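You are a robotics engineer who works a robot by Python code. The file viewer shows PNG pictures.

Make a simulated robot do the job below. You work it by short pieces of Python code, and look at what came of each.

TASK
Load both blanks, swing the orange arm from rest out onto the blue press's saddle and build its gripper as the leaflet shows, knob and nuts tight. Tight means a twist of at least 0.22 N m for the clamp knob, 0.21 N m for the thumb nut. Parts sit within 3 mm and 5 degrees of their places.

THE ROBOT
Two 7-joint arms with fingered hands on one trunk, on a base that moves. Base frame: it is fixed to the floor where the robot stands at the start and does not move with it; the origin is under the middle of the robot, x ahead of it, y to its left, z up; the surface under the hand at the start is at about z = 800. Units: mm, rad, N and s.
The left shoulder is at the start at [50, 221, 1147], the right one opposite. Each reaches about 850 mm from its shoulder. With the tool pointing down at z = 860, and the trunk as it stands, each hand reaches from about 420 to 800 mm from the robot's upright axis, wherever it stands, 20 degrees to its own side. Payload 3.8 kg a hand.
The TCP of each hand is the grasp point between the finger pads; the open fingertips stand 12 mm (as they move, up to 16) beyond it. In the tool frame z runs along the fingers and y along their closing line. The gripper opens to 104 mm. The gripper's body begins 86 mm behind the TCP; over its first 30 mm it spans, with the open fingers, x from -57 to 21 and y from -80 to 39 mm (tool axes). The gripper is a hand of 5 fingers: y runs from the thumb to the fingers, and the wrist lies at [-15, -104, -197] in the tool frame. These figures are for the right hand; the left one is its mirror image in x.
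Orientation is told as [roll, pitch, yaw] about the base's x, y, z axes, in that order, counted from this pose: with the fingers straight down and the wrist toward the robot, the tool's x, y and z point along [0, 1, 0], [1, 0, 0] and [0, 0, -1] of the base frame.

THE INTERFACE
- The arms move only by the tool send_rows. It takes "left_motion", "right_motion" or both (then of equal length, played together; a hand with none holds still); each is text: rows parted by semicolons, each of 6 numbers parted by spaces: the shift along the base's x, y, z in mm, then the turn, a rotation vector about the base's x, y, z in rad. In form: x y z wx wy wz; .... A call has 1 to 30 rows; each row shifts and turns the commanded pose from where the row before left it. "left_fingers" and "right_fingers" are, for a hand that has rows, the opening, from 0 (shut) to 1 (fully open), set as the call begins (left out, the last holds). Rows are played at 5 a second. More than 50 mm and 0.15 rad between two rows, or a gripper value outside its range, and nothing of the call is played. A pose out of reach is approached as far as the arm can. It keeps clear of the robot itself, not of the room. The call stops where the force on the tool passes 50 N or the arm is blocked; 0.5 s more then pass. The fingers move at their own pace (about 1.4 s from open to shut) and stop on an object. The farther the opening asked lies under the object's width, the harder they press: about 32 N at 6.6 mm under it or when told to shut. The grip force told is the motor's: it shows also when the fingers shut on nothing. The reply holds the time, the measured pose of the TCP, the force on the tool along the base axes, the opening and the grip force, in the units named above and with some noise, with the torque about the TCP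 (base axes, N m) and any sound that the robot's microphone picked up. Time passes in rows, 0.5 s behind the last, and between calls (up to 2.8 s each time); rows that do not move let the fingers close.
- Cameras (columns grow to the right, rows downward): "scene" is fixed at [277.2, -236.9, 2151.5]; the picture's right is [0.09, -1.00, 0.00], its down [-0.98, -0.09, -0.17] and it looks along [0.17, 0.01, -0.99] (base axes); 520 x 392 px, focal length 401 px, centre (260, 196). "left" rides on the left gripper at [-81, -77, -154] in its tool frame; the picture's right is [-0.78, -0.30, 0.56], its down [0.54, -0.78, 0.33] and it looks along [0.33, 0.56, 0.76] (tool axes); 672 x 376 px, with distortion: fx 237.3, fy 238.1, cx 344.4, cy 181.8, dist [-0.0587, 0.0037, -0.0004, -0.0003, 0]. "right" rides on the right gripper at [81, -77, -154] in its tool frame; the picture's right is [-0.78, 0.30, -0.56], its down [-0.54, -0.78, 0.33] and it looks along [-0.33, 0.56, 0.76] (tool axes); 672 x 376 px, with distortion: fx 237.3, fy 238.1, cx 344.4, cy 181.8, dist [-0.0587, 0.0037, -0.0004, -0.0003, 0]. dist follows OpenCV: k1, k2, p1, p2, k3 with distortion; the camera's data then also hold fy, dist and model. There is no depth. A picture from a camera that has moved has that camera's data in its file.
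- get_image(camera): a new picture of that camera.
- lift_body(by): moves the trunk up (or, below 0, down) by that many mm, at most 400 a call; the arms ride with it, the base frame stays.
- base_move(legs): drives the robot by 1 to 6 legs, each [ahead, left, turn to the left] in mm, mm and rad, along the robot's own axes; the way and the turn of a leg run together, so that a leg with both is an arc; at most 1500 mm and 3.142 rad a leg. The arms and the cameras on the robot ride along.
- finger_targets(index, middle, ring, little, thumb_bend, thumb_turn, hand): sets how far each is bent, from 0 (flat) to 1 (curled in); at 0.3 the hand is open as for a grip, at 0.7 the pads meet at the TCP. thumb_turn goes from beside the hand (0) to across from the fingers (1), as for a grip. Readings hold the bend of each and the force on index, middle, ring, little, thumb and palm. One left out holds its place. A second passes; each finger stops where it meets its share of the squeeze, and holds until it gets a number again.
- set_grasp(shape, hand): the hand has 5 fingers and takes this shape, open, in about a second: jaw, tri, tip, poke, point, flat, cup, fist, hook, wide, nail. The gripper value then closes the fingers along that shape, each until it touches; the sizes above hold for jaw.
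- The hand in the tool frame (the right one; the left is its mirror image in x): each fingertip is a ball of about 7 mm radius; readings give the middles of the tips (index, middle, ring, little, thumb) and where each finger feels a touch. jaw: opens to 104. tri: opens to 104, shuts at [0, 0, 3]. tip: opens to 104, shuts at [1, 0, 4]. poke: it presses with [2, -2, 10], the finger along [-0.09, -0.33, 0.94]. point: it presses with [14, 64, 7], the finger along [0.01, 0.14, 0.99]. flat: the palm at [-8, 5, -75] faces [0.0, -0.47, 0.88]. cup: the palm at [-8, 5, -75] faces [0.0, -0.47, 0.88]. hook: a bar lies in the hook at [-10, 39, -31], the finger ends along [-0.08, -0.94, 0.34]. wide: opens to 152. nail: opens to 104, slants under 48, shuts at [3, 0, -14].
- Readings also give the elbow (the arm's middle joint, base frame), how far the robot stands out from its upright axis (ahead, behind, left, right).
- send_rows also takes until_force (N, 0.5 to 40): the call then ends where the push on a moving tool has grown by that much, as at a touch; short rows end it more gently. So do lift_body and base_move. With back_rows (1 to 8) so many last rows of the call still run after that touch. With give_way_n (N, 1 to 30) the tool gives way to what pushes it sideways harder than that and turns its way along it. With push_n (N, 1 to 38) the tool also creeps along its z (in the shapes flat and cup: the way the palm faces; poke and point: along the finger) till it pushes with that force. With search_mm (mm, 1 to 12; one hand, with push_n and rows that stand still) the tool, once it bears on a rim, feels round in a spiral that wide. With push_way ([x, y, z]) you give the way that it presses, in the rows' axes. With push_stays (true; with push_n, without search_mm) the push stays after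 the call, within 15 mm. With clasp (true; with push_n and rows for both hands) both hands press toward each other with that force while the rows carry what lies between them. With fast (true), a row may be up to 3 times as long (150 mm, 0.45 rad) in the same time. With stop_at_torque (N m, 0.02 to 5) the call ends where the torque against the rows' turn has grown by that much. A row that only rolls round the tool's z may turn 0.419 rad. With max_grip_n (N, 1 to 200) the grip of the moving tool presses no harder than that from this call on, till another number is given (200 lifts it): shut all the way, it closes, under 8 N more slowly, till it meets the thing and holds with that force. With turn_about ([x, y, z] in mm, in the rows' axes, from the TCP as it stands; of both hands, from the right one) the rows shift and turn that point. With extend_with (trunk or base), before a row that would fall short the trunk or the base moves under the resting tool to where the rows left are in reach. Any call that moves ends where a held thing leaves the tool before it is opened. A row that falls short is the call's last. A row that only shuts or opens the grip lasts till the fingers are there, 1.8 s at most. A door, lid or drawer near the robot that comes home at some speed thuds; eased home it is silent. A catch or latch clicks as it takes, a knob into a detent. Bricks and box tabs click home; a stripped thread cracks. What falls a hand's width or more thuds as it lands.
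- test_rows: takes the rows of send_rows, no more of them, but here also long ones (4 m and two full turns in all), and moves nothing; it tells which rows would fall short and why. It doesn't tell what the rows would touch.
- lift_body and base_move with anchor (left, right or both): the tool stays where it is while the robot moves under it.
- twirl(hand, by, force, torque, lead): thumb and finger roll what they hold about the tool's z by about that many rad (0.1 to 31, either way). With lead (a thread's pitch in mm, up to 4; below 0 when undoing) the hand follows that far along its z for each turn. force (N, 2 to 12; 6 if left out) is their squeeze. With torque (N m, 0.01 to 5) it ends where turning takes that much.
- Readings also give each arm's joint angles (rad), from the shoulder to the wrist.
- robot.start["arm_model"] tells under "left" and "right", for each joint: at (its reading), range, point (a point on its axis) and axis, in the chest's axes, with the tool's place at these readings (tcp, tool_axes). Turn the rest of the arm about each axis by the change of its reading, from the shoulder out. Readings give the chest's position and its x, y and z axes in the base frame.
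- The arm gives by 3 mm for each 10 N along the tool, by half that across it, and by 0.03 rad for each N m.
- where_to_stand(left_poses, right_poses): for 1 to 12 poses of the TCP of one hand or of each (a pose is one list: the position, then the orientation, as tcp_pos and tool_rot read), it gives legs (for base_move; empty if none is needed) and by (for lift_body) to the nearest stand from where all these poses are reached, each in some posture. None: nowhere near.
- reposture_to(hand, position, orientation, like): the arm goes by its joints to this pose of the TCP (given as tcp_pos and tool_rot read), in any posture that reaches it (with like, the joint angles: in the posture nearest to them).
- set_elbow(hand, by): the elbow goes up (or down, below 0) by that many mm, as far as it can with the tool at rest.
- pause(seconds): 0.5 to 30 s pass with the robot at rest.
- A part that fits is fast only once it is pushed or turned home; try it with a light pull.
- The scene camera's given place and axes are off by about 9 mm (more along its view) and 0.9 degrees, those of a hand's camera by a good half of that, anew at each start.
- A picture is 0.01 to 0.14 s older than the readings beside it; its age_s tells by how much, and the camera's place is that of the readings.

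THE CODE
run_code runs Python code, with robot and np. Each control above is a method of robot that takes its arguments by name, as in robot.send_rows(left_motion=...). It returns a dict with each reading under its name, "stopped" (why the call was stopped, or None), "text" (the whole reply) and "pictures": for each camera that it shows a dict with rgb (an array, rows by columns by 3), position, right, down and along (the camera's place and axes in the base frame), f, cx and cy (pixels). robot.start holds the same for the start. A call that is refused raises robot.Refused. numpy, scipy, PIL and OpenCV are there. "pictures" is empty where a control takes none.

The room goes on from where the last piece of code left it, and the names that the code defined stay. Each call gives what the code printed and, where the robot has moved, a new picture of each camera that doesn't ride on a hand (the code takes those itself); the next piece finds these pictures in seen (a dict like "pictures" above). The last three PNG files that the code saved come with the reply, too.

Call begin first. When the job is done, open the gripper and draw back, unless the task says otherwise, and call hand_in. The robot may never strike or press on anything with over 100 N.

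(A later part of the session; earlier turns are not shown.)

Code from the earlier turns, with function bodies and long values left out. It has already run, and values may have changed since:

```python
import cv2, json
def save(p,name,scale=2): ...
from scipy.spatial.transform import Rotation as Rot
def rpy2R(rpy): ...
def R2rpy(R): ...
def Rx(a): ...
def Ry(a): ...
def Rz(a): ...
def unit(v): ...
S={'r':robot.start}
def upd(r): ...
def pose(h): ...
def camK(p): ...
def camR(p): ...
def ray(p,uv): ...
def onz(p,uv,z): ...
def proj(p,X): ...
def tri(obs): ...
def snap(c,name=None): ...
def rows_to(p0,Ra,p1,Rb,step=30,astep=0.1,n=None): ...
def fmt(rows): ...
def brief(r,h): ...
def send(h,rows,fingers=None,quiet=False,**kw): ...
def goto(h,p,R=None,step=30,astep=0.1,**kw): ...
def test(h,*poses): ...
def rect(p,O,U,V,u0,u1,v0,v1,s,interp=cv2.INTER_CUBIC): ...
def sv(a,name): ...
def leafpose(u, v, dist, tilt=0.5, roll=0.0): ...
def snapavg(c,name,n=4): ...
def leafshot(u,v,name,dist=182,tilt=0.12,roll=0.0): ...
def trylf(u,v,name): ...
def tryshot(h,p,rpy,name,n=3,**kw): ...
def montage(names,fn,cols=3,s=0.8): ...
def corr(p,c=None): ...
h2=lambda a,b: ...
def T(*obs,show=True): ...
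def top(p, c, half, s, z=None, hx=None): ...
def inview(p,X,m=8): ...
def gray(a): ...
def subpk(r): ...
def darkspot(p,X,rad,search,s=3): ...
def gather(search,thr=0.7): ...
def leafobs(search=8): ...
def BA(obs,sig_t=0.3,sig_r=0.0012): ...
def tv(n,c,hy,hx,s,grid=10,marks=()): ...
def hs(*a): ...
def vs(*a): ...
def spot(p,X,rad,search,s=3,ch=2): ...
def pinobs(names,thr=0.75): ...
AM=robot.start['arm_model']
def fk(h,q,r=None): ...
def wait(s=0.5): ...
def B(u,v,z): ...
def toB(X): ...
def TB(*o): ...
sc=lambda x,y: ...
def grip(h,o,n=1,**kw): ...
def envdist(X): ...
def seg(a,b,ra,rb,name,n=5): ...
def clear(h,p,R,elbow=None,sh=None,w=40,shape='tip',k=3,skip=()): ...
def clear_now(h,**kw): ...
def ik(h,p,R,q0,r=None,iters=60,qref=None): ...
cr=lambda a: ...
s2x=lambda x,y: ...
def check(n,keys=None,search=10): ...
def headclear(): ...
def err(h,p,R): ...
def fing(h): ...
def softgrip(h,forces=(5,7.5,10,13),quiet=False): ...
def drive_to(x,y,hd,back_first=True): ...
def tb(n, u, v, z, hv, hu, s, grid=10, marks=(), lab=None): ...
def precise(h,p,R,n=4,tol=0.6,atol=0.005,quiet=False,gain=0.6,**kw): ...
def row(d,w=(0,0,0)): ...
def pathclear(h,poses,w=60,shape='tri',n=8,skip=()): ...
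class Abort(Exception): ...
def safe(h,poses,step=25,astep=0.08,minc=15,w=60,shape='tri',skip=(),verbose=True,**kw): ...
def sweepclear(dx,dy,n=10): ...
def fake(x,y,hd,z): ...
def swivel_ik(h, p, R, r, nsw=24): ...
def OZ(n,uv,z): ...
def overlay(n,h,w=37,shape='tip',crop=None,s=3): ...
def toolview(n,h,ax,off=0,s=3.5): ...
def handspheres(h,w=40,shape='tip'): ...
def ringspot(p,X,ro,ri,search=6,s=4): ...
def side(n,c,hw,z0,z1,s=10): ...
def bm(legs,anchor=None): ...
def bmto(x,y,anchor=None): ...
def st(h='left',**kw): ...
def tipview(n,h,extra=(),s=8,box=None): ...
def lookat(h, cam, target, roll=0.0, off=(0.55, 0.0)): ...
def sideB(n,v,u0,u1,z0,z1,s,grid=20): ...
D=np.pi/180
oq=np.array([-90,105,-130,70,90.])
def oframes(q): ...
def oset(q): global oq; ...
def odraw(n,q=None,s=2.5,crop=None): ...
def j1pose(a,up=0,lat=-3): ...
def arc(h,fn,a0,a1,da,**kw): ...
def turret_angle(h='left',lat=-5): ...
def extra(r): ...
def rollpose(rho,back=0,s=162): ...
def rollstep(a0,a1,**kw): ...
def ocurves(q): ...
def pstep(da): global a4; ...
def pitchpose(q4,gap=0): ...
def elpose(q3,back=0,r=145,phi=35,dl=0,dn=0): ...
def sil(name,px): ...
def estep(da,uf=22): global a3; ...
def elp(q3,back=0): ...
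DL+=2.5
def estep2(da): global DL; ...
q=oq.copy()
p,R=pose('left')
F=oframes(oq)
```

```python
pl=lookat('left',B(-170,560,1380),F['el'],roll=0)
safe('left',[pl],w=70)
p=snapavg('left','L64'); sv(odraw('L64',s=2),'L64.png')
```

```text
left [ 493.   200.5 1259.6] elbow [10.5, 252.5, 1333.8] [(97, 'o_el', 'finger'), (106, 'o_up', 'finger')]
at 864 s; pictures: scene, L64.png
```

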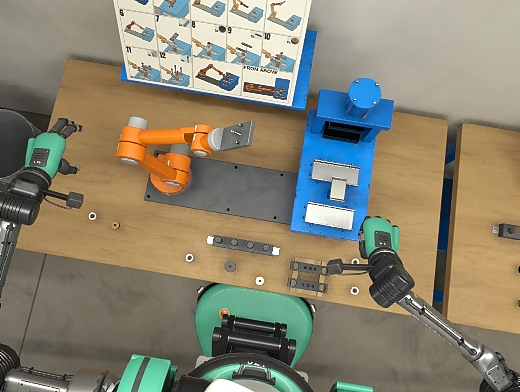

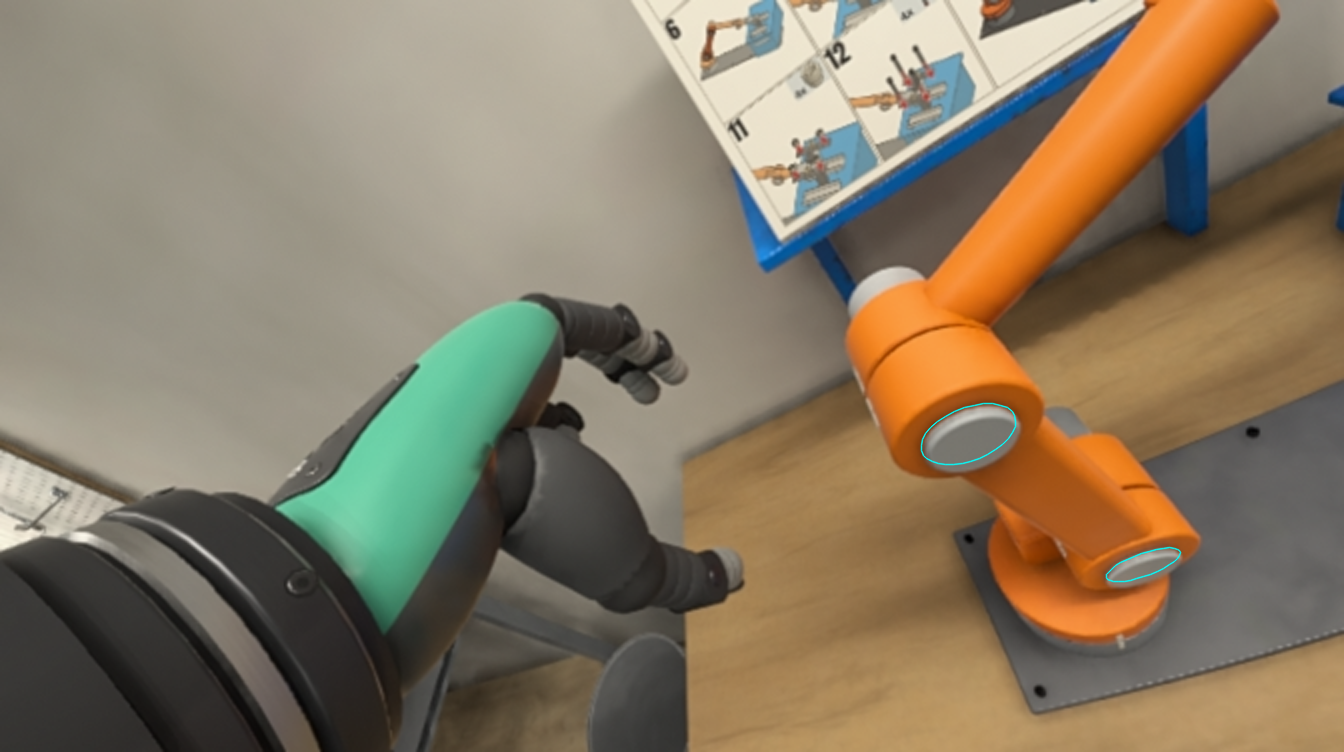

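```python
def shpose(q2,sgn=-1,t=20,back=0,dl=0,dr=0):
    q=oq.copy(); q[1]=q2; F=oframes(q); c,s=np.cos(t*D),np.sin(t*D)
    z=c*F['l']-s*F['d1']; y=sgn*F['n1']; R=np.array([np.cross(y,z),y,z]).T
    return F['el']+F['l']*(-24+dl)+F['d1']*dr-z*(3.5+back),R
lim=np.array(AM['left']['range'])
for bx,by in((-40,-256),(-40,-120),(-100,-120)):
  rr=fake(bx,by,-0.054,1320)
  for sgn in(-1,1):
    for t in(0,25,50):
        q=np.array(S['r']['left_joint angles']); ok=True; mm=[]
        p0,Ra=pose('left'); p1,Rb=shpose(105,sgn,t,60); wv=Rot.from_matrix(Rb@Ra.T).as_rotvec()
        for k in np.linspace(0,1,8): q,pts,o=ik('left',p0+(p1-p0)*k,Rot.from_rotvec(wv*k).as_matrix()@Ra,q,rr)
        for q2 in(105,92,80,68,55):
            q,pts,o=ik('left',*shpose(q2,sgn,t),q,rr); ok&=o; mm.append(np.minimum(q-lim[:,0],lim[:,1]-q).min())
        print(bx,by,sgn,t,ok,np.round(mm,2),q,pts[3])
```

```text
-40 -256 -1 0 False [0.02 0.07 0.06 0.2  0.02] [ 2.13  1.13 -2.55  2.15  2.56  0.37 -2.98] [ 134.08  213.19 1370.54]
-40 -256 -1 25 False [0.02 0.11 0.11 0.04 0.16] [ 2.24  0.99 -2.4   2.16  0.78 -0.58 -0.64] [ 153.97  188.11 1410.33]
-40 -256 -1 50 True [0.31 0.7  0.69 0.6  0.59] [ 1.61  0.92 -1.53  1.92  1.21 -1.2  -0.93] [ 198.37  168.23 1324.55]
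-40 -256 1 0 False [0.02 0.02 0.02 0.02 0.14] [ 0.98  0.73 -1.63  1.87 -0.88 -1.87  2.83] [ 190.53  126.   1182.61]
-40 -256 1 25 False [0.02 0.04 0.14 0.02 0.06] [ 0.79  0.57 -1.24  1.91 -0.76 -1.95  2.31] [ 183.53   88.91 1140.14]
-40 -256 1 50 False [0.46 0.19 0.02 0.04 0.02] [ 1.95  0.21 -2.31  1.74  0.95 -1.99  2.98] [ 267.23  -10.41 1404.92]
-40 -120 -1 0 True [0.5  0.39 0.34 0.33 0.38] [ 1.7   0.82 -2.01  2.13  0.03 -0.71 -0.39] [ 216.4   283.49 1331.31]
-40 -120 -1 25 True [0.53 0.42 0.38 0.4  0.34] [ 1.25  0.68 -1.31  2.02 -2.52  1.17  2.24] [ 229.16  249.09 1244.8 ]
-40 -120 -1 50 True [0.63 0.66 0.62 0.66 0.7 ] [ 1.58  0.51 -1.51  1.73  1.11 -1.31 -0.73] [ 262.6   202.6  1320.13]
-40 -120 1 0 True [0.04 0.17 0.28 0.31 0.31] [ 0.65  0.25 -1.23  1.59 -1.26 -1.7   2.56] [ 168.2   136.26 1090.97]
-40 -120 1 25 True [0.05 0.03 0.02 0.02 0.03] [ 0.79  0.11 -1.23  1.56 -0.94 -1.98  2.22] [ 200.12   93.95 1117.13]
-40 -120 1 50 False [0.14 0.03 0.02 0.02 0.02] [ 1.9  -0.24 -2.31  1.32  1.19 -1.99  2.95] [ 253.05   -5.27 1387.27]
-100 -120 -1 0 True [0.71 0.63 0.57 0.37 0.15] [ 0.63  0.54 -0.74  1.9  -2.72  0.78  1.48] [ 101.49  223.95 1118.1 ]
-100 -120 -1 25 True [0.39 0.67 0.62 0.64 0.72] [ 1.64  0.62 -1.72  1.79  0.8  -0.88 -0.79] [ 188.97  233.29 1328.08]
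-100 -120 -1 50 True [0.75 0.93 0.9  0.88 0.76] [ 1.57  0.42 -1.49  1.46  1.14 -1.25 -0.9 ] [ 211.08  176.06 1316.86]
-100 -120 1 0 True [0.03 0.13 0.22 0.29 0.34] [ 0.74  0.19 -1.2   1.37 -1.19 -1.6   2.66] [ 130.89  115.73 1108.35]
-100 -120 1 25 True [0.12 0.17 0.07 0.02 0.04] [ 1.07  0.1  -1.44  1.33 -0.57 -1.96  2.44] [ 184.41   87.55 1177.92]
-100 -120 1 50 True [0.21 0.04 0.05 0.02 0.02] [ 1.68 -0.19 -2.12  1.03  0.8  -1.99  2.69] [ 205.36    5.79 1330.1 ]
at 864 s; pictures: none, as the robot has not moved
```

```python
grip('left',0.95,n=3)
def shp(q2,back=0): return shpose(q2,-1,50,back,dl=DL-1)
DL=0
test('left',shp(105,80),shp(105),shp(90),shp(75),shp(60),shp(52))
print([clear('left',*shp(105,b),w=98,shape='tri',k=3) for b in (80,40,0)])
safe('left',[shp(105,85),shp(105,30)],w=98,minc=5)
p=snapavg('left','L65'); sv(odraw('L65',s=2),'L65.png')
```

```text
every row is in reach
left fingertips at the last pose, as now bent (base frame): [[494.0, -151.0, 1100.0], [506.0, -159.0, 1108.0], [482.0, -141.0, 1191.0], [486.0, -149.0, 1202.0], [504.0, -66.0, 1175.0]]
[[(68, 'o_el', 'finger'), (77, 'o_up', 'finger'), (84, 'o_fore', 'finger')], [(36, 'o_el', 'knuckle'), (44, 'o_up', 'knuckle'), (48, 'o_fore', 'finger')], [(-1, 'o_el', 'knuckle'), (8, 'o_up', 'knuckle'), (17, 'o_fore', 'finger')]]
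left [ 458.6  120.1 1246.3] elbow [28.3, 255.7, 1322.8] [(72, 'o_el', 'finger'), (80, 'o_up', 'finger')]
left [ 493.9  107.  1206.5] elbow [57.6, 247.5, 1314.1] [(26, 'o_el', 'knuckle'), (35, 'o_up', 'knuckle')]
at 871 s; pictures: scene, L65.png
```

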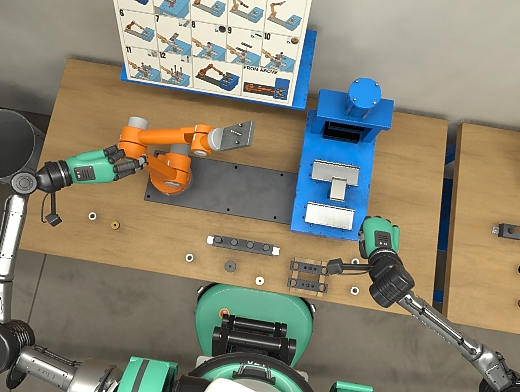

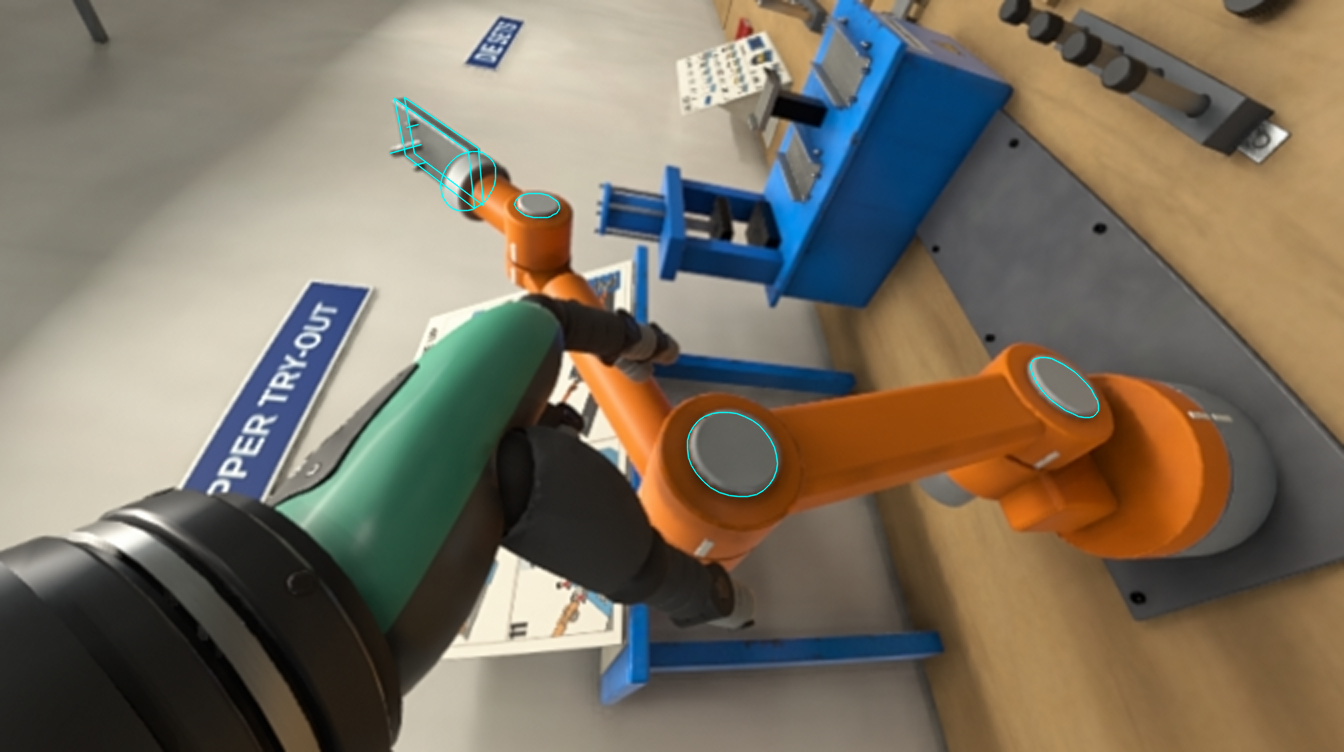

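```python
r=goto('left',*shp(105,3),step=6,until_force=4); wait(0.5); fing('left')
grip('left',0.75,n=3); fing('left')
softgrip('left',(5,10,16,24,30))
p=snapavg('left','L66'); sv(odraw('L66',s=2),'L66.png')
```

```text
t=873.0 left pos [510.3, 99.6, 1186.7] rot [0.697, -0.259, -1.63] F [0.0, -0.4, -0.8] M [0.0, 0.02, 0.02] w 95.4 g 0.0 stop: None left joints allow a turn about the tool's z of=[1.745, -1.222]
left w 95.4 g 0.0 ff [0.0, 0.0, 0.0, 0.1, 0.0, 0.0] tips [[-7.9, 55.9, 3.8], [8.4, 57.6, 3.6], [-0.3, -57.3, 1.8]] F [0.37, 0.03, -0.06] M [0.04, 0.0, 0.04]
left w 76.8 g 0.0 ff [0.1, 0.0, 0.1, 0.0, 0.0, 0.1] tips [[-8.7, 46.3, 3.8], [8.5, 45.1, 3.9], [0.3, -47.1, 2.9]] F [0.06, 0.33, -0.31] M [0.02, -0.01, 0.0]
left w 53.0 g 30.4 ff [14.2, 13.1, 0.0, 0.1, 29.4, 0.1] tips [[-8.6, 38.4, 4.5], [9.0, 37.7, 3.9], [-0.4, -37.7, 2.5]] F [0.22, 2.03, 1.18] M [-0.04, -0.02, 0.04] left_touch=[[-9.1, 34.0, 4.0], [7.8, 33.0, 5.3], None, None, [0.2, -33.2, 3.8]]
at 879 s; pictures: scene, L66.png
```

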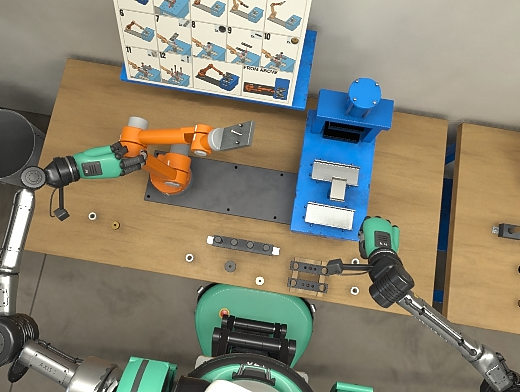

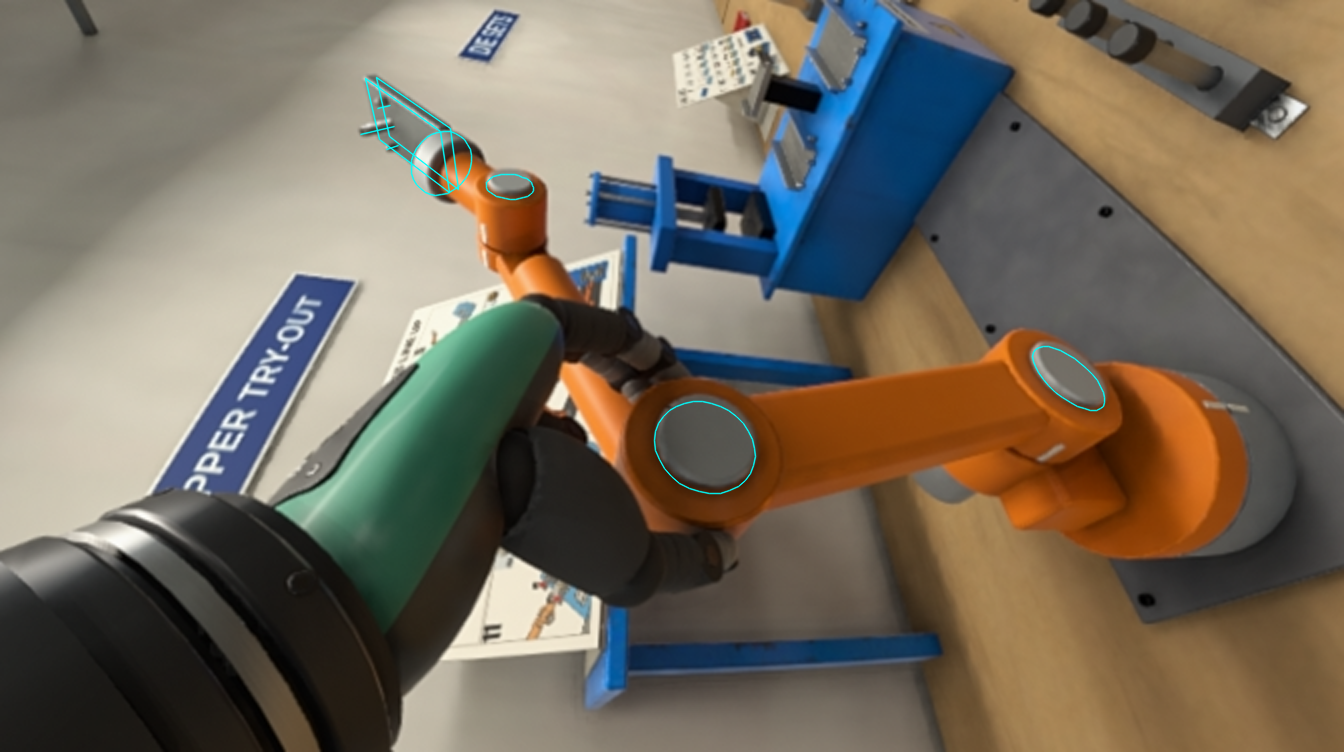

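```python
a2=105; DL=0; DR=0
def shp(q2,back=0): return shpose(q2,-1,50,back+3,dl=DL-1,dr=DR)
def sstep(da,uf=25,fix=True):
    global a2,DL,DR
    r=arc('left',shp,a2,a2-da,0.8,until_force=uf); s=r['stopped']; ex=extra(r)
    a2-=da; r=wait(0.6)
    q=oq.copy(); q[1]=a2; F=oframes(q); M=np.array([F['d1'],F['l'],F['n1']])
    Fv=np.array(r['left_mean force']); f=M@Fv; d,w=err('left',*shp(a2)); t=pose('left')[0]
    Tz=-(np.cross((t-F['O'])/1000,Fv)+r['left_moment'])[2]; Ts=(np.cross((t-F['sh'])/1000,Fv)+r['left_moment'])@F['l']
    print(round(a2,1),'F(d1,l,n1)',f,'Tz %.2f Ts %.2f'%(Tz,Ts),'lag',M@d,'w',r['left_width'],'ff',r['left_finger forces'],'touch',r.get('left_touch'),s,ex)
    if fix and not s:
        dl=float(np.clip((f[1]+1.5)*0.4,-2,2)) if abs(f[1]+1.5)>2.5 else 0; dr=float(np.clip(f[0]*0.3,-2,2)) if abs(f[0])>4 else 0
        if dl or dr: send('left',[np.r_[F['l']*dl+F['d1']*dr,0,0,0]],quiet=True); DL+=dl; DR+=dr
    return f,s
for da in (1.2,1.2,1.2,1.2,1.5):
    f,s=sstep(da)
    if s or abs(f[2])>35: break
q=oq.copy(); q[1]=a2+3
p=snapavg('left','L67'); sv(odraw('L67',q,s=2),'L67.png')
```

```text
103.8 F(d1,l,n1) [1.92 1.04 6.34] Tz 0.20 Ts -1.79 lag [-3.47  0.03 -3.26] w 52.1 ff [13.2, 12.4, 0.1, 0.1, 31.9, 0.0] touch [[-8.6, 33.1, 4.4], [8.0, 31.7, 5.0], None, None, [-0.7, -33.9, 2.8]] None {}
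102.6 F(d1,l,n1) [ 1.83 -0.58 11.2 ] Tz 0.40 Ts -3.10 lag [-2.01  0.6  -7.97] w 50.7 ff [11.7, 11.1, 0.0, 0.0, 33.6, 0.1] touch [[-9.1, 31.3, 4.2], [8.7, 29.9, 5.1], None, None, [-0.9, -35.6, 3.0]] None {}
101.4 F(d1,l,n1) [ 3.21 -1.63 15.27] Tz 0.48 Ts -4.23 lag [-2.33  0.6  -9.76] w 51.0 ff [10.5, 10.9, 0.0, 0.0, 35.7, 0.0] touch [[-9.0, 28.6, 4.5], [8.3, 28.5, 4.7], None, None, [-1.1, -38.1, 3.0]] None {}
100.2 F(d1,l,n1) [ 2.4  -2.04 16.  ] Tz 0.44 Ts -4.42 lag [ -1.4    1.44 -10.63] w 50.8 ff [10.1, 10.0, 0.0, 0.0, 35.0, 0.0] touch [[-8.1, 29.3, 3.7], [7.9, 28.6, 4.0], None, None, [-0.9, -37.8, 2.4]] None {}
98.7 F(d1,l,n1) [ 2.2 -2.3 14.9] Tz 0.34 Ts -4.18 lag [-1.5   1.4  -9.51] w 50.8 ff [10.4, 10.3, 0.1, 0.0, 34.4, 0.0] touch [[-8.1, 28.9, 4.0], [8.2, 27.4, 3.0], None, None, [-0.8, -38.3, 2.9]] None {}
at 887 s; pictures: scene, L67.png
```

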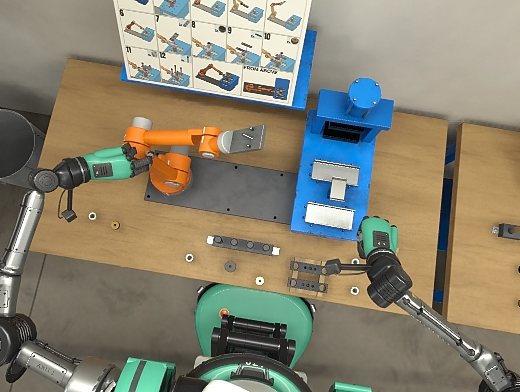

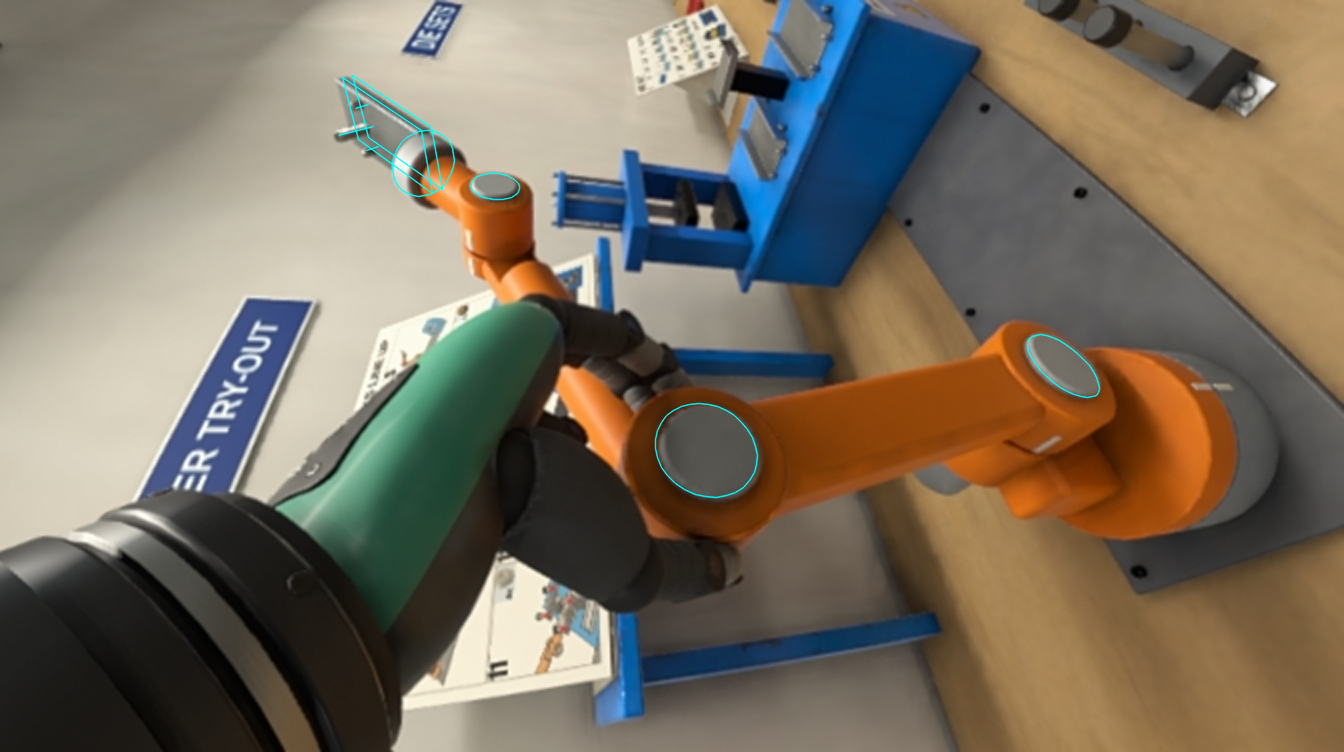

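```python
print(clear_now('right',w=20,shape='tri'))
for da in (7,8,8,7,6):
    f,s=sstep(da,uf=12)
    if s or abs(f[2])>25: break
oset([0,a2+1.5,-75,19.6,0]); print(clear_now('right',w=20,shape='tri'))
p=snapavg('right','R68'); sv(odraw('R68',s=2),'R68.png')
```

```text
[(171, 'saddle', 'finger'), (195, 'post', 'finger'), (229, 'blankA', 'finger')]
91.7 F(d1,l,n1) [ 2.2  -2.46 14.54] Tz 0.36 Ts -3.97 lag [-0.1   1.97 -9.03] w 50.8 ff [10.4, 9.9, 0.1, 0.0, 33.7, 0.1] touch [[-7.6, 29.1, 4.0], [7.4, 27.8, 3.8], None, None, [0.6, -38.1, 2.0]] None {}
t=892.0 left pos [506.7, 29.2, 1199.5] rot [0.702, 0.076, -1.621] F [-1.7, 4.4, 4.7] M [0.07, -0.09, 0.1] w 48.8 g 29.9 stop: stopped in row 9 (left hand): the force on the tool changed by as much as was asked; the commanded pose now lies on the row's line, as far along as the tool got left_touch=[[-8.3, 29.6, 3.9], [6.6, 26.8, 4.1], None, None, [2.5, -36.5, 4.0]] left joints allow a turn about the tool's z of=[2.269, -0.698] stopped in row 9 (left hand)=the force on the tool changed by as much as was asked; the commanded pose now lies on the row's line, as far along as the tool got
83.7 F(d1,l,n1) [ 4.04 -2.31  5.25] Tz 0.07 Ts -1.25 lag [ -3.71   0.66 -20.14] w 48.6 ff [12.5, 11.5, 0.0, 0.0, 29.3, 0.0] touch [[-9.0, 29.0, 4.9], [8.5, 27.3, 4.0], None, None, [1.1, -36.7, 3.5]] stopped in row 9 (left hand): the force on the tool changed by as much as was asked; the commanded pose now lies on the row's line, as far along as the tool got {'stopped in row 9 (left hand)': "the force on the tool changed by as much as was asked; the commanded pose now lies on the row's line, as far along as the tool got"}
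[(148, 'o_pl0', 'finger'), (156, 'o_pl1', 'finger'), (163, 'o_pl2', 'finger')]
at 893 s; pictures: scene, R68.png
```

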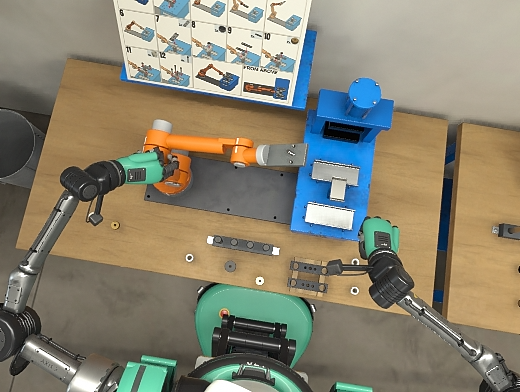

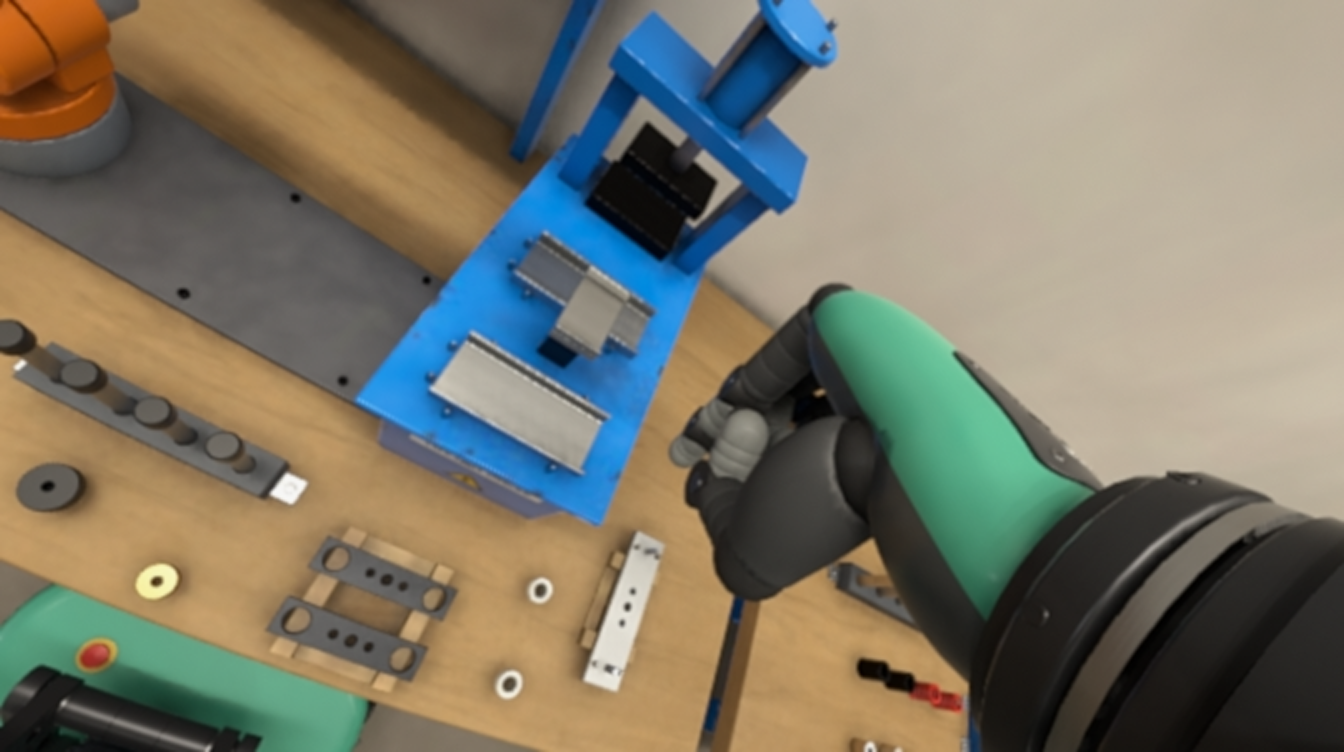

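```python
def sync2():
    t=pose('left')[0]; aa=np.arange(50,106,0.1); return float(aa[np.argmin([np.linalg.norm(shp(a)[0]-t) for a in aa])])
a2=sync2(); print(a2,err('left',*shp(a2)),S['r']['left_joint angles'])
for da in (3,4,5,5):
    f,s=sstep(da,uf=20)
    if s or abs(f[2])>25: break
oset([0,a2+1.5,-75,19.6,0]); print(clear_now('right',w=20,shape='tri'))
p=snapavg('right','R68'); sv(odraw('R68',s=2),'R68b.png')
```

```text
88.30000000000055 (array([ 0.65, -0.04, -4.53]), array([-0.05,  0.01, -0.  ])) [1.489, 1.361, -1.325, 1.752, 1.974, -0.956, -1.552]
85.3 F(d1,l,n1) [ 5.34 -2.81 13.73] Tz 0.35 Ts -3.70 lag [-4.16 -0.44 -4.91] w 49.2 ff [10.4, 10.2, 0.0, 0.0, 31.1, 0.1] touch [[-9.0, 27.5, 3.8], [7.0, 25.7, 4.1], None, None, [2.9, -37.6, 3.0]] None {}
81.3 F(d1,l,n1) [ 4.72 -2.1  12.49] Tz 0.12 Ts -3.35 lag [-3.78  1.6  -4.75] w 48.7 ff [11.0, 9.6, 0.1, 0.0, 30.9, 0.0] touch [[-8.9, 26.9, 3.9], [6.8, 25.9, 4.6], None, None, [3.7, -37.7, 3.1]] None {}
76.3 F(d1,l,n1) [ 2.07 -2.29 12.6 ] Tz 0.22 Ts -3.29 lag [-2.08  0.56 -5.64] w 47.8 ff [10.5, 8.2, 0.0, 0.1, 29.6, 0.1] touch [[-8.7, 27.7, 3.4], [6.8, 25.5, 4.4], None, None, [5.3, -37.1, 3.2]] None {}
71.3 F(d1,l,n1) [ 2.11 -1.91 11.66] Tz 0.31 Ts -2.98 lag [-2.64  1.57 -5.29] w 47.3 ff [10.9, 8.5, 0.0, 0.1, 29.9, 0.1] touch [[-9.1, 26.9, 4.0], [7.5, 26.4, 4.8], None, None, [4.1, -36.9, 2.8]] None {}
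[(98, 'o_pl0', 'finger'), (108, 'o_pl1', 'finger'), (118, 'o_pl2', 'finger')]
at 902 s; pictures: scene, R68b.png
```

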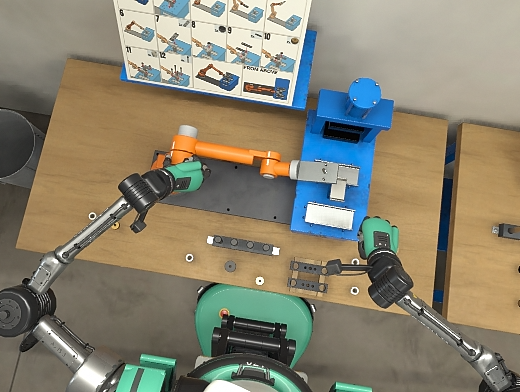

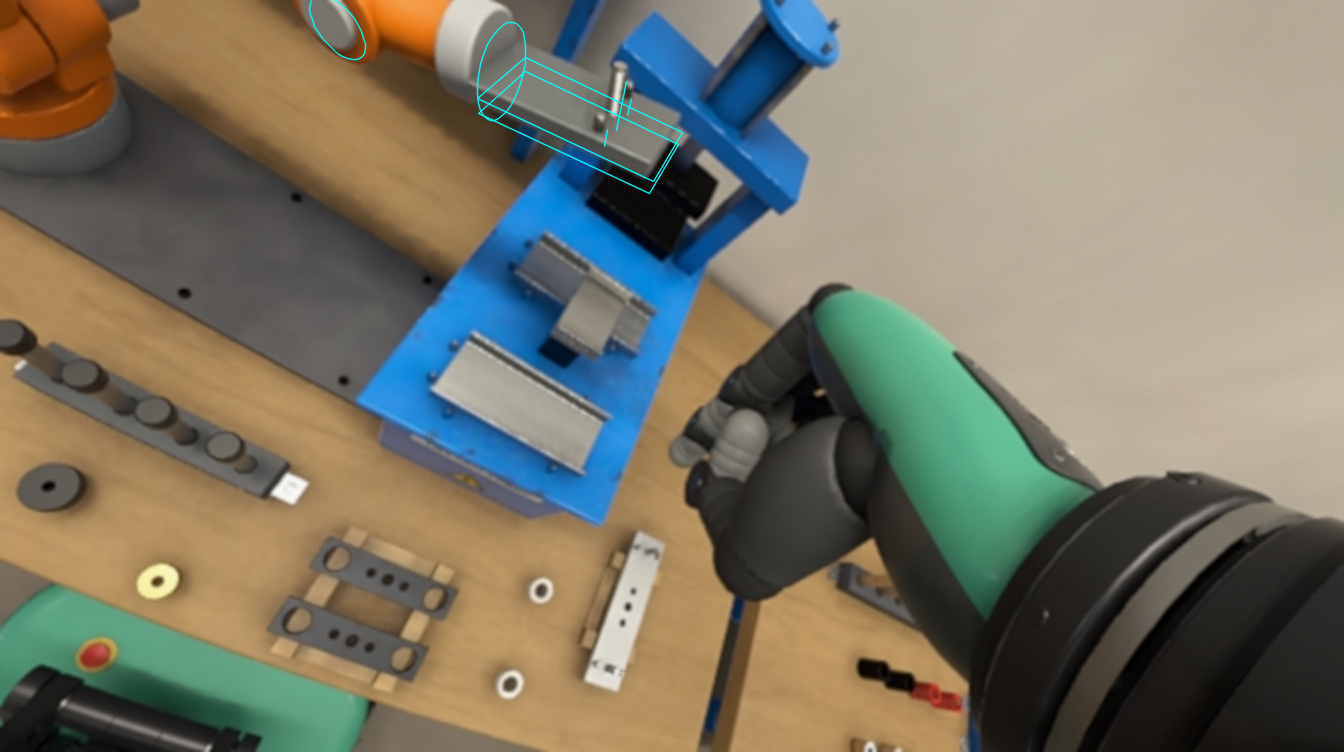

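```python
for da in (5,5,4.5):
    f,s=sstep(da,uf=20)
    if s or abs(f[2])>20: break
oset([0,a2+2.5,-75,19.6,0]); print(clear_now('right',w=20,shape='tri'))
p=snapavg('right','R69'); sv(odraw('R69',s=4,crop=(150,40,400,220)),'R69.png')
p=snapavg('left','L69'); sv(odraw('L69',s=2),'L69.png')
```

```text
66.3 F(d1,l,n1) [ 2.3  -1.23 11.16] Tz 0.28 Ts -2.81 lag [-3.25  1.93 -3.58] w 47.7 ff [10.9, 8.3, 0.0, 0.1, 29.4, 0.0] touch [[-8.9, 27.2, 3.2], [6.8, 25.9, 4.8], None, None, [4.1, -37.0, 2.8]] None {}
61.3 F(d1,l,n1) [ 2.5  -1.92 10.41] Tz 0.38 Ts -2.63 lag [-2.89  1.51 -4.86] w 47.2 ff [11.6, 7.6, 0.1, 0.0, 29.6, 0.0] touch [[-8.8, 28.6, 3.4], [8.1, 26.5, 4.9], None, None, [3.5, -36.0, 3.1]] None {}
56.8 F(d1,l,n1) [ 2.24 -1.43  9.97] Tz 0.35 Ts -2.51 lag [-2.82  1.63 -3.69] w 47.2 ff [11.8, 7.6, 0.0, 0.0, 29.2, 0.0] touch [[-8.1, 27.8, 4.4], [8.0, 25.8, 5.1], None, None, [4.5, -37.2, 4.0]] None {}
[(140, 'o_pl0', 'finger'), (141, 'o_stud', 'finger'), (149, 'o_pl1', 'finger')]
at 909 s; pictures: scene, R69.png, L69.png
```

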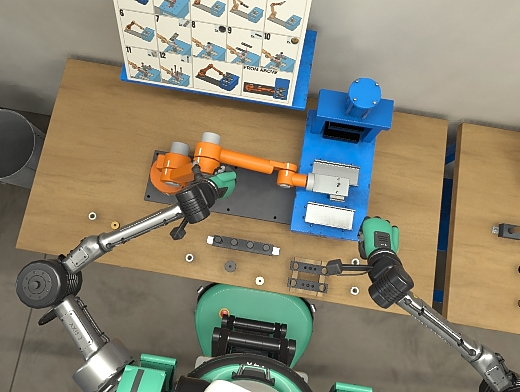

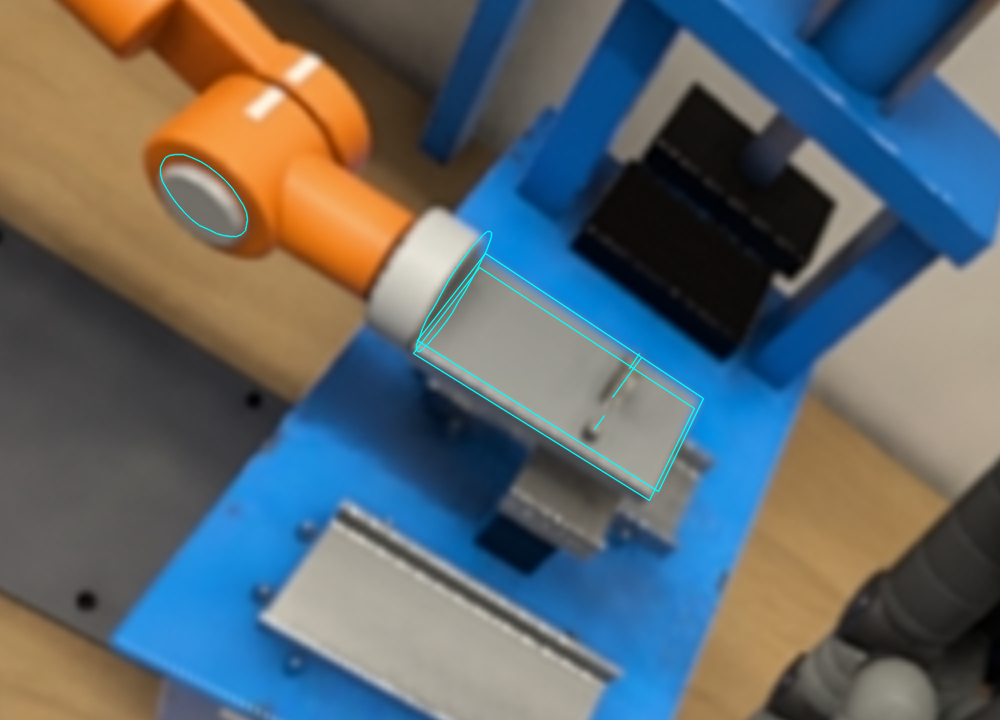

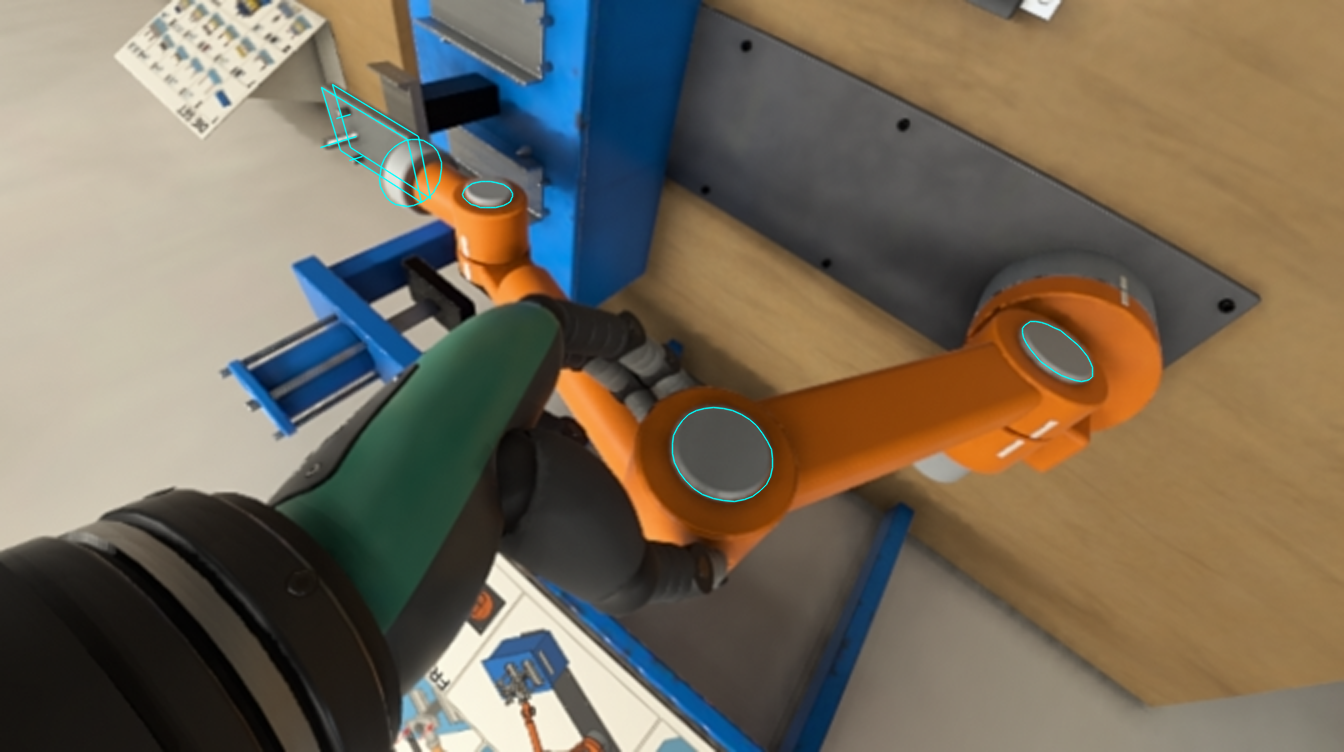

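```python
for da in (2,1,0.6,0.5,0.5,0.5,0.5,0.5):
    f,s=sstep(da,uf=20,fix=False)
    if s or abs(f[2])>13.5: break
oset([0,54.8,-75,20.0,0])
p=snapavg('right','R70'); sv(odraw('R70',s=4,crop=(150,60,400,240)),'R70.png')
p=snapavg('left','L70'); sv(cv2.resize(p['rgb'],None,fx=2,fy=2,interpolation=cv2.INTER_CUBIC),'L70.png')
```

```text
54.8 F(d1,l,n1) [ 1.34 -2.24  9.68] Tz 0.50 Ts -2.43 lag [-3.8   1.19 -4.41] w 47.0 ff [11.9, 7.5, 0.1, 0.0, 28.9, 0.0] touch [[-8.5, 28.4, 3.4], [7.9, 26.0, 5.2], None, None, [4.1, -37.4, 3.2]] None {}
53.8 F(d1,l,n1) [ 2.06 -1.21  9.39] Tz 0.28 Ts -2.44 lag [-3.33  1.47 -4.05] w 47.0 ff [11.9, 9.0, 0.1, 0.0, 29.0, 0.0] touch [[-8.3, 27.6, 4.6], [7.1, 25.9, 4.5], None, None, [4.2, -36.2, 3.0]] None {}
53.2 F(d1,l,n1) [2.24 0.06 9.  ] Tz 0.08 Ts -2.32 lag [-3.31  1.54 -3.95] w 47.0 ff [11.7, 9.0, 0.1, 0.0, 28.9, 0.0] touch [[-9.0, 27.5, 4.5], [6.8, 26.2, 5.1], None, None, [3.9, -35.1, 3.2]] None {}
52.7 F(d1,l,n1) [ 3.27  0.28 12.29] Tz 0.10 Ts -3.20 lag [-3.19  1.52 -5.59] w 47.0 ff [10.8, 8.7, 0.0, 0.1, 30.5, 0.0] touch [[-9.6, 27.8, 3.9], [6.8, 25.4, 4.9], None, None, [3.5, -37.6, 2.9]] None {}
52.2 F(d1,l,n1) [ 2.92 -0.02 15.64] Tz 0.22 Ts -4.06 lag [-3.33  1.45 -6.54] w 47.1 ff [9.9, 7.9, 0.0, 0.0, 31.8, 0.1] touch [[-8.4, 26.9, 3.9], [6.9, 25.7, 5.1], None, None, [3.4, -36.2, 2.9]] None {}
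at 916 s; pictures: scene, R70.png, L70.png
```

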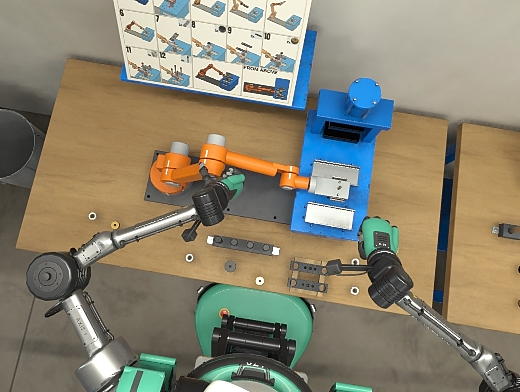

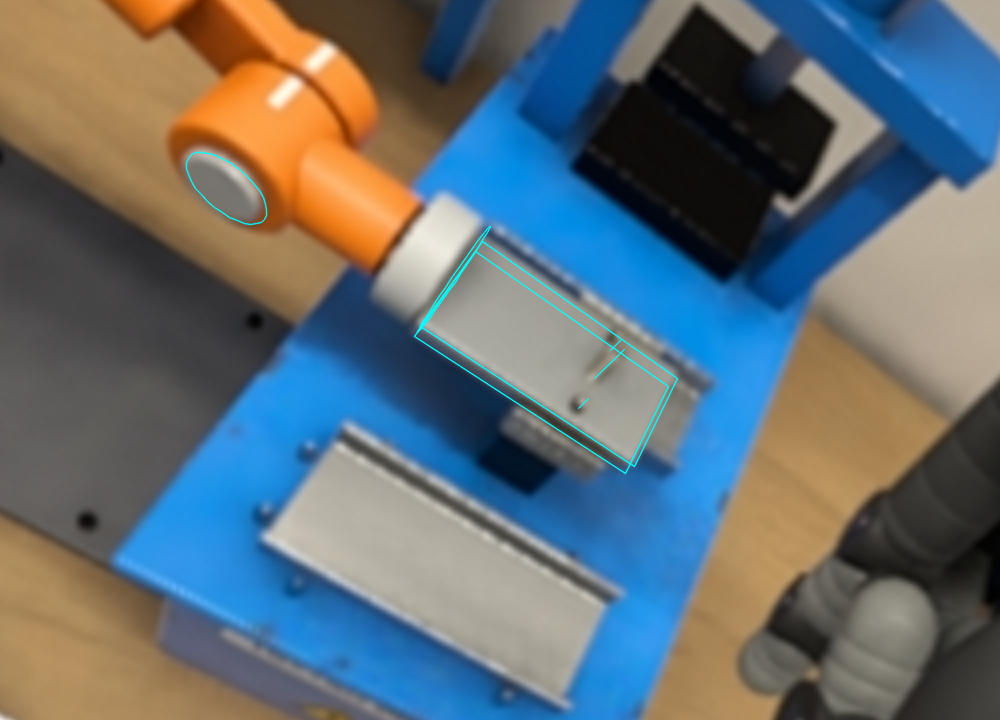

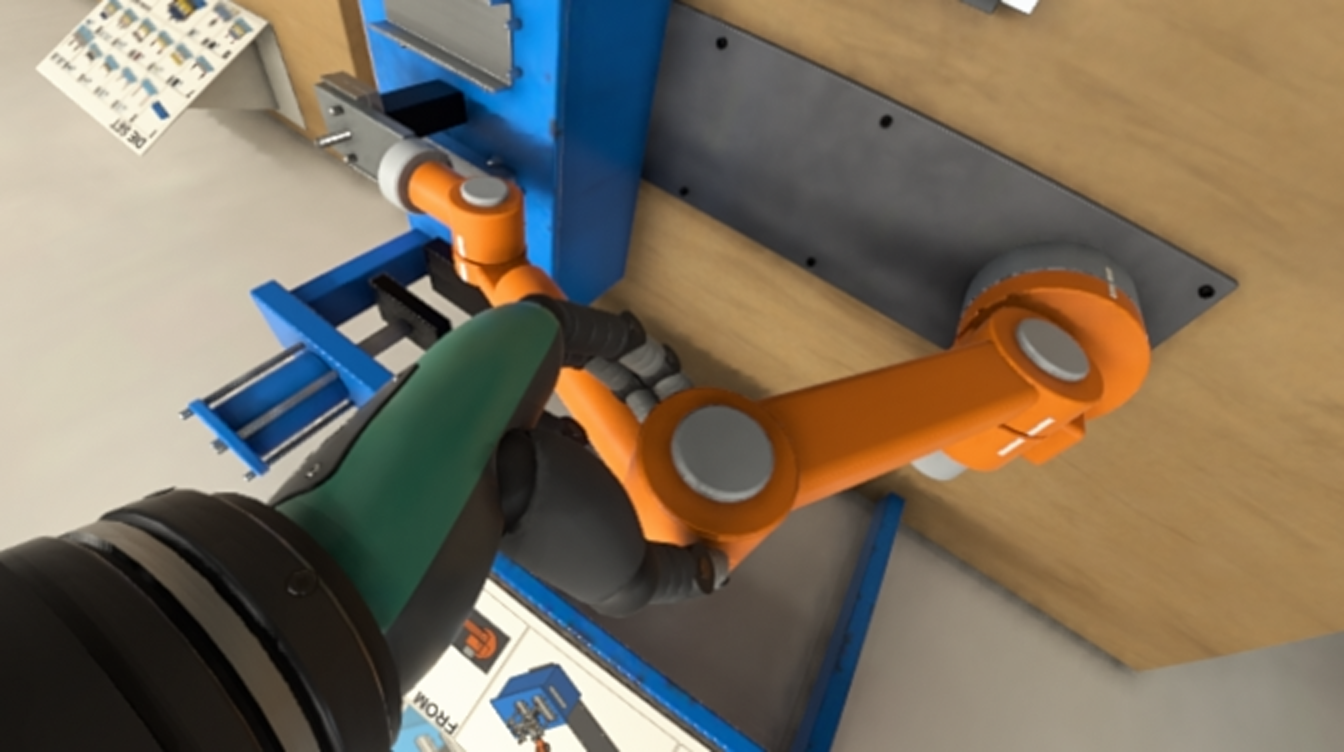

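```python
def unload(h,tol=3.5,k=0.3,n=10):
    for i in range(n):
        r=wait(0.6); f=np.array(r[h+'_mean force']); print(np.round(f,1),end=' ')
        if np.linalg.norm(f)<tol: break
        d=f*k; d=d*min(1,6/np.linalg.norm(d))
        send(h,[np.r_[d/2,0,0,0]]*2,quiet=True)
    print()
unload('left',tol=6)
grip('left',0.95,n=5); fing('left')
p,R=pose('left'); goto('left',p-R[:,2]*80,R,step=12)
p=snapavg('left','L71'); sv(odraw('L71',s=2),'L71.png')
```

```text
[ 0.3 10.6 11.9] [-0.6  5.2  5.8] [1.1 5.1 3.8] [-0.1  3.2  1.9] 
left w 97.8 g 0.0 ff [0.0, 0.1, 0.1, 0.0, 0.0, 0.0] tips [[-9.2, 53.9, 4.3], [7.9, 57.6, 3.4], [-0.4, -58.2, 2.1]] F [0.0, 0.34, 0.38] M [-0.03, 0.01, 0.01]
t=924.2 left pos [443.3, -148.2, 1199.3] rot [0.693, 0.716, -1.637] F [-1.1, 0.4, 0.4] M [0.0, 0.01, 0.0] w 97.8 g 0.2 stop: None left joints allow a turn about the tool's z of=[2.793, -3.491]
at 924 s; pictures: scene, L71.png
```

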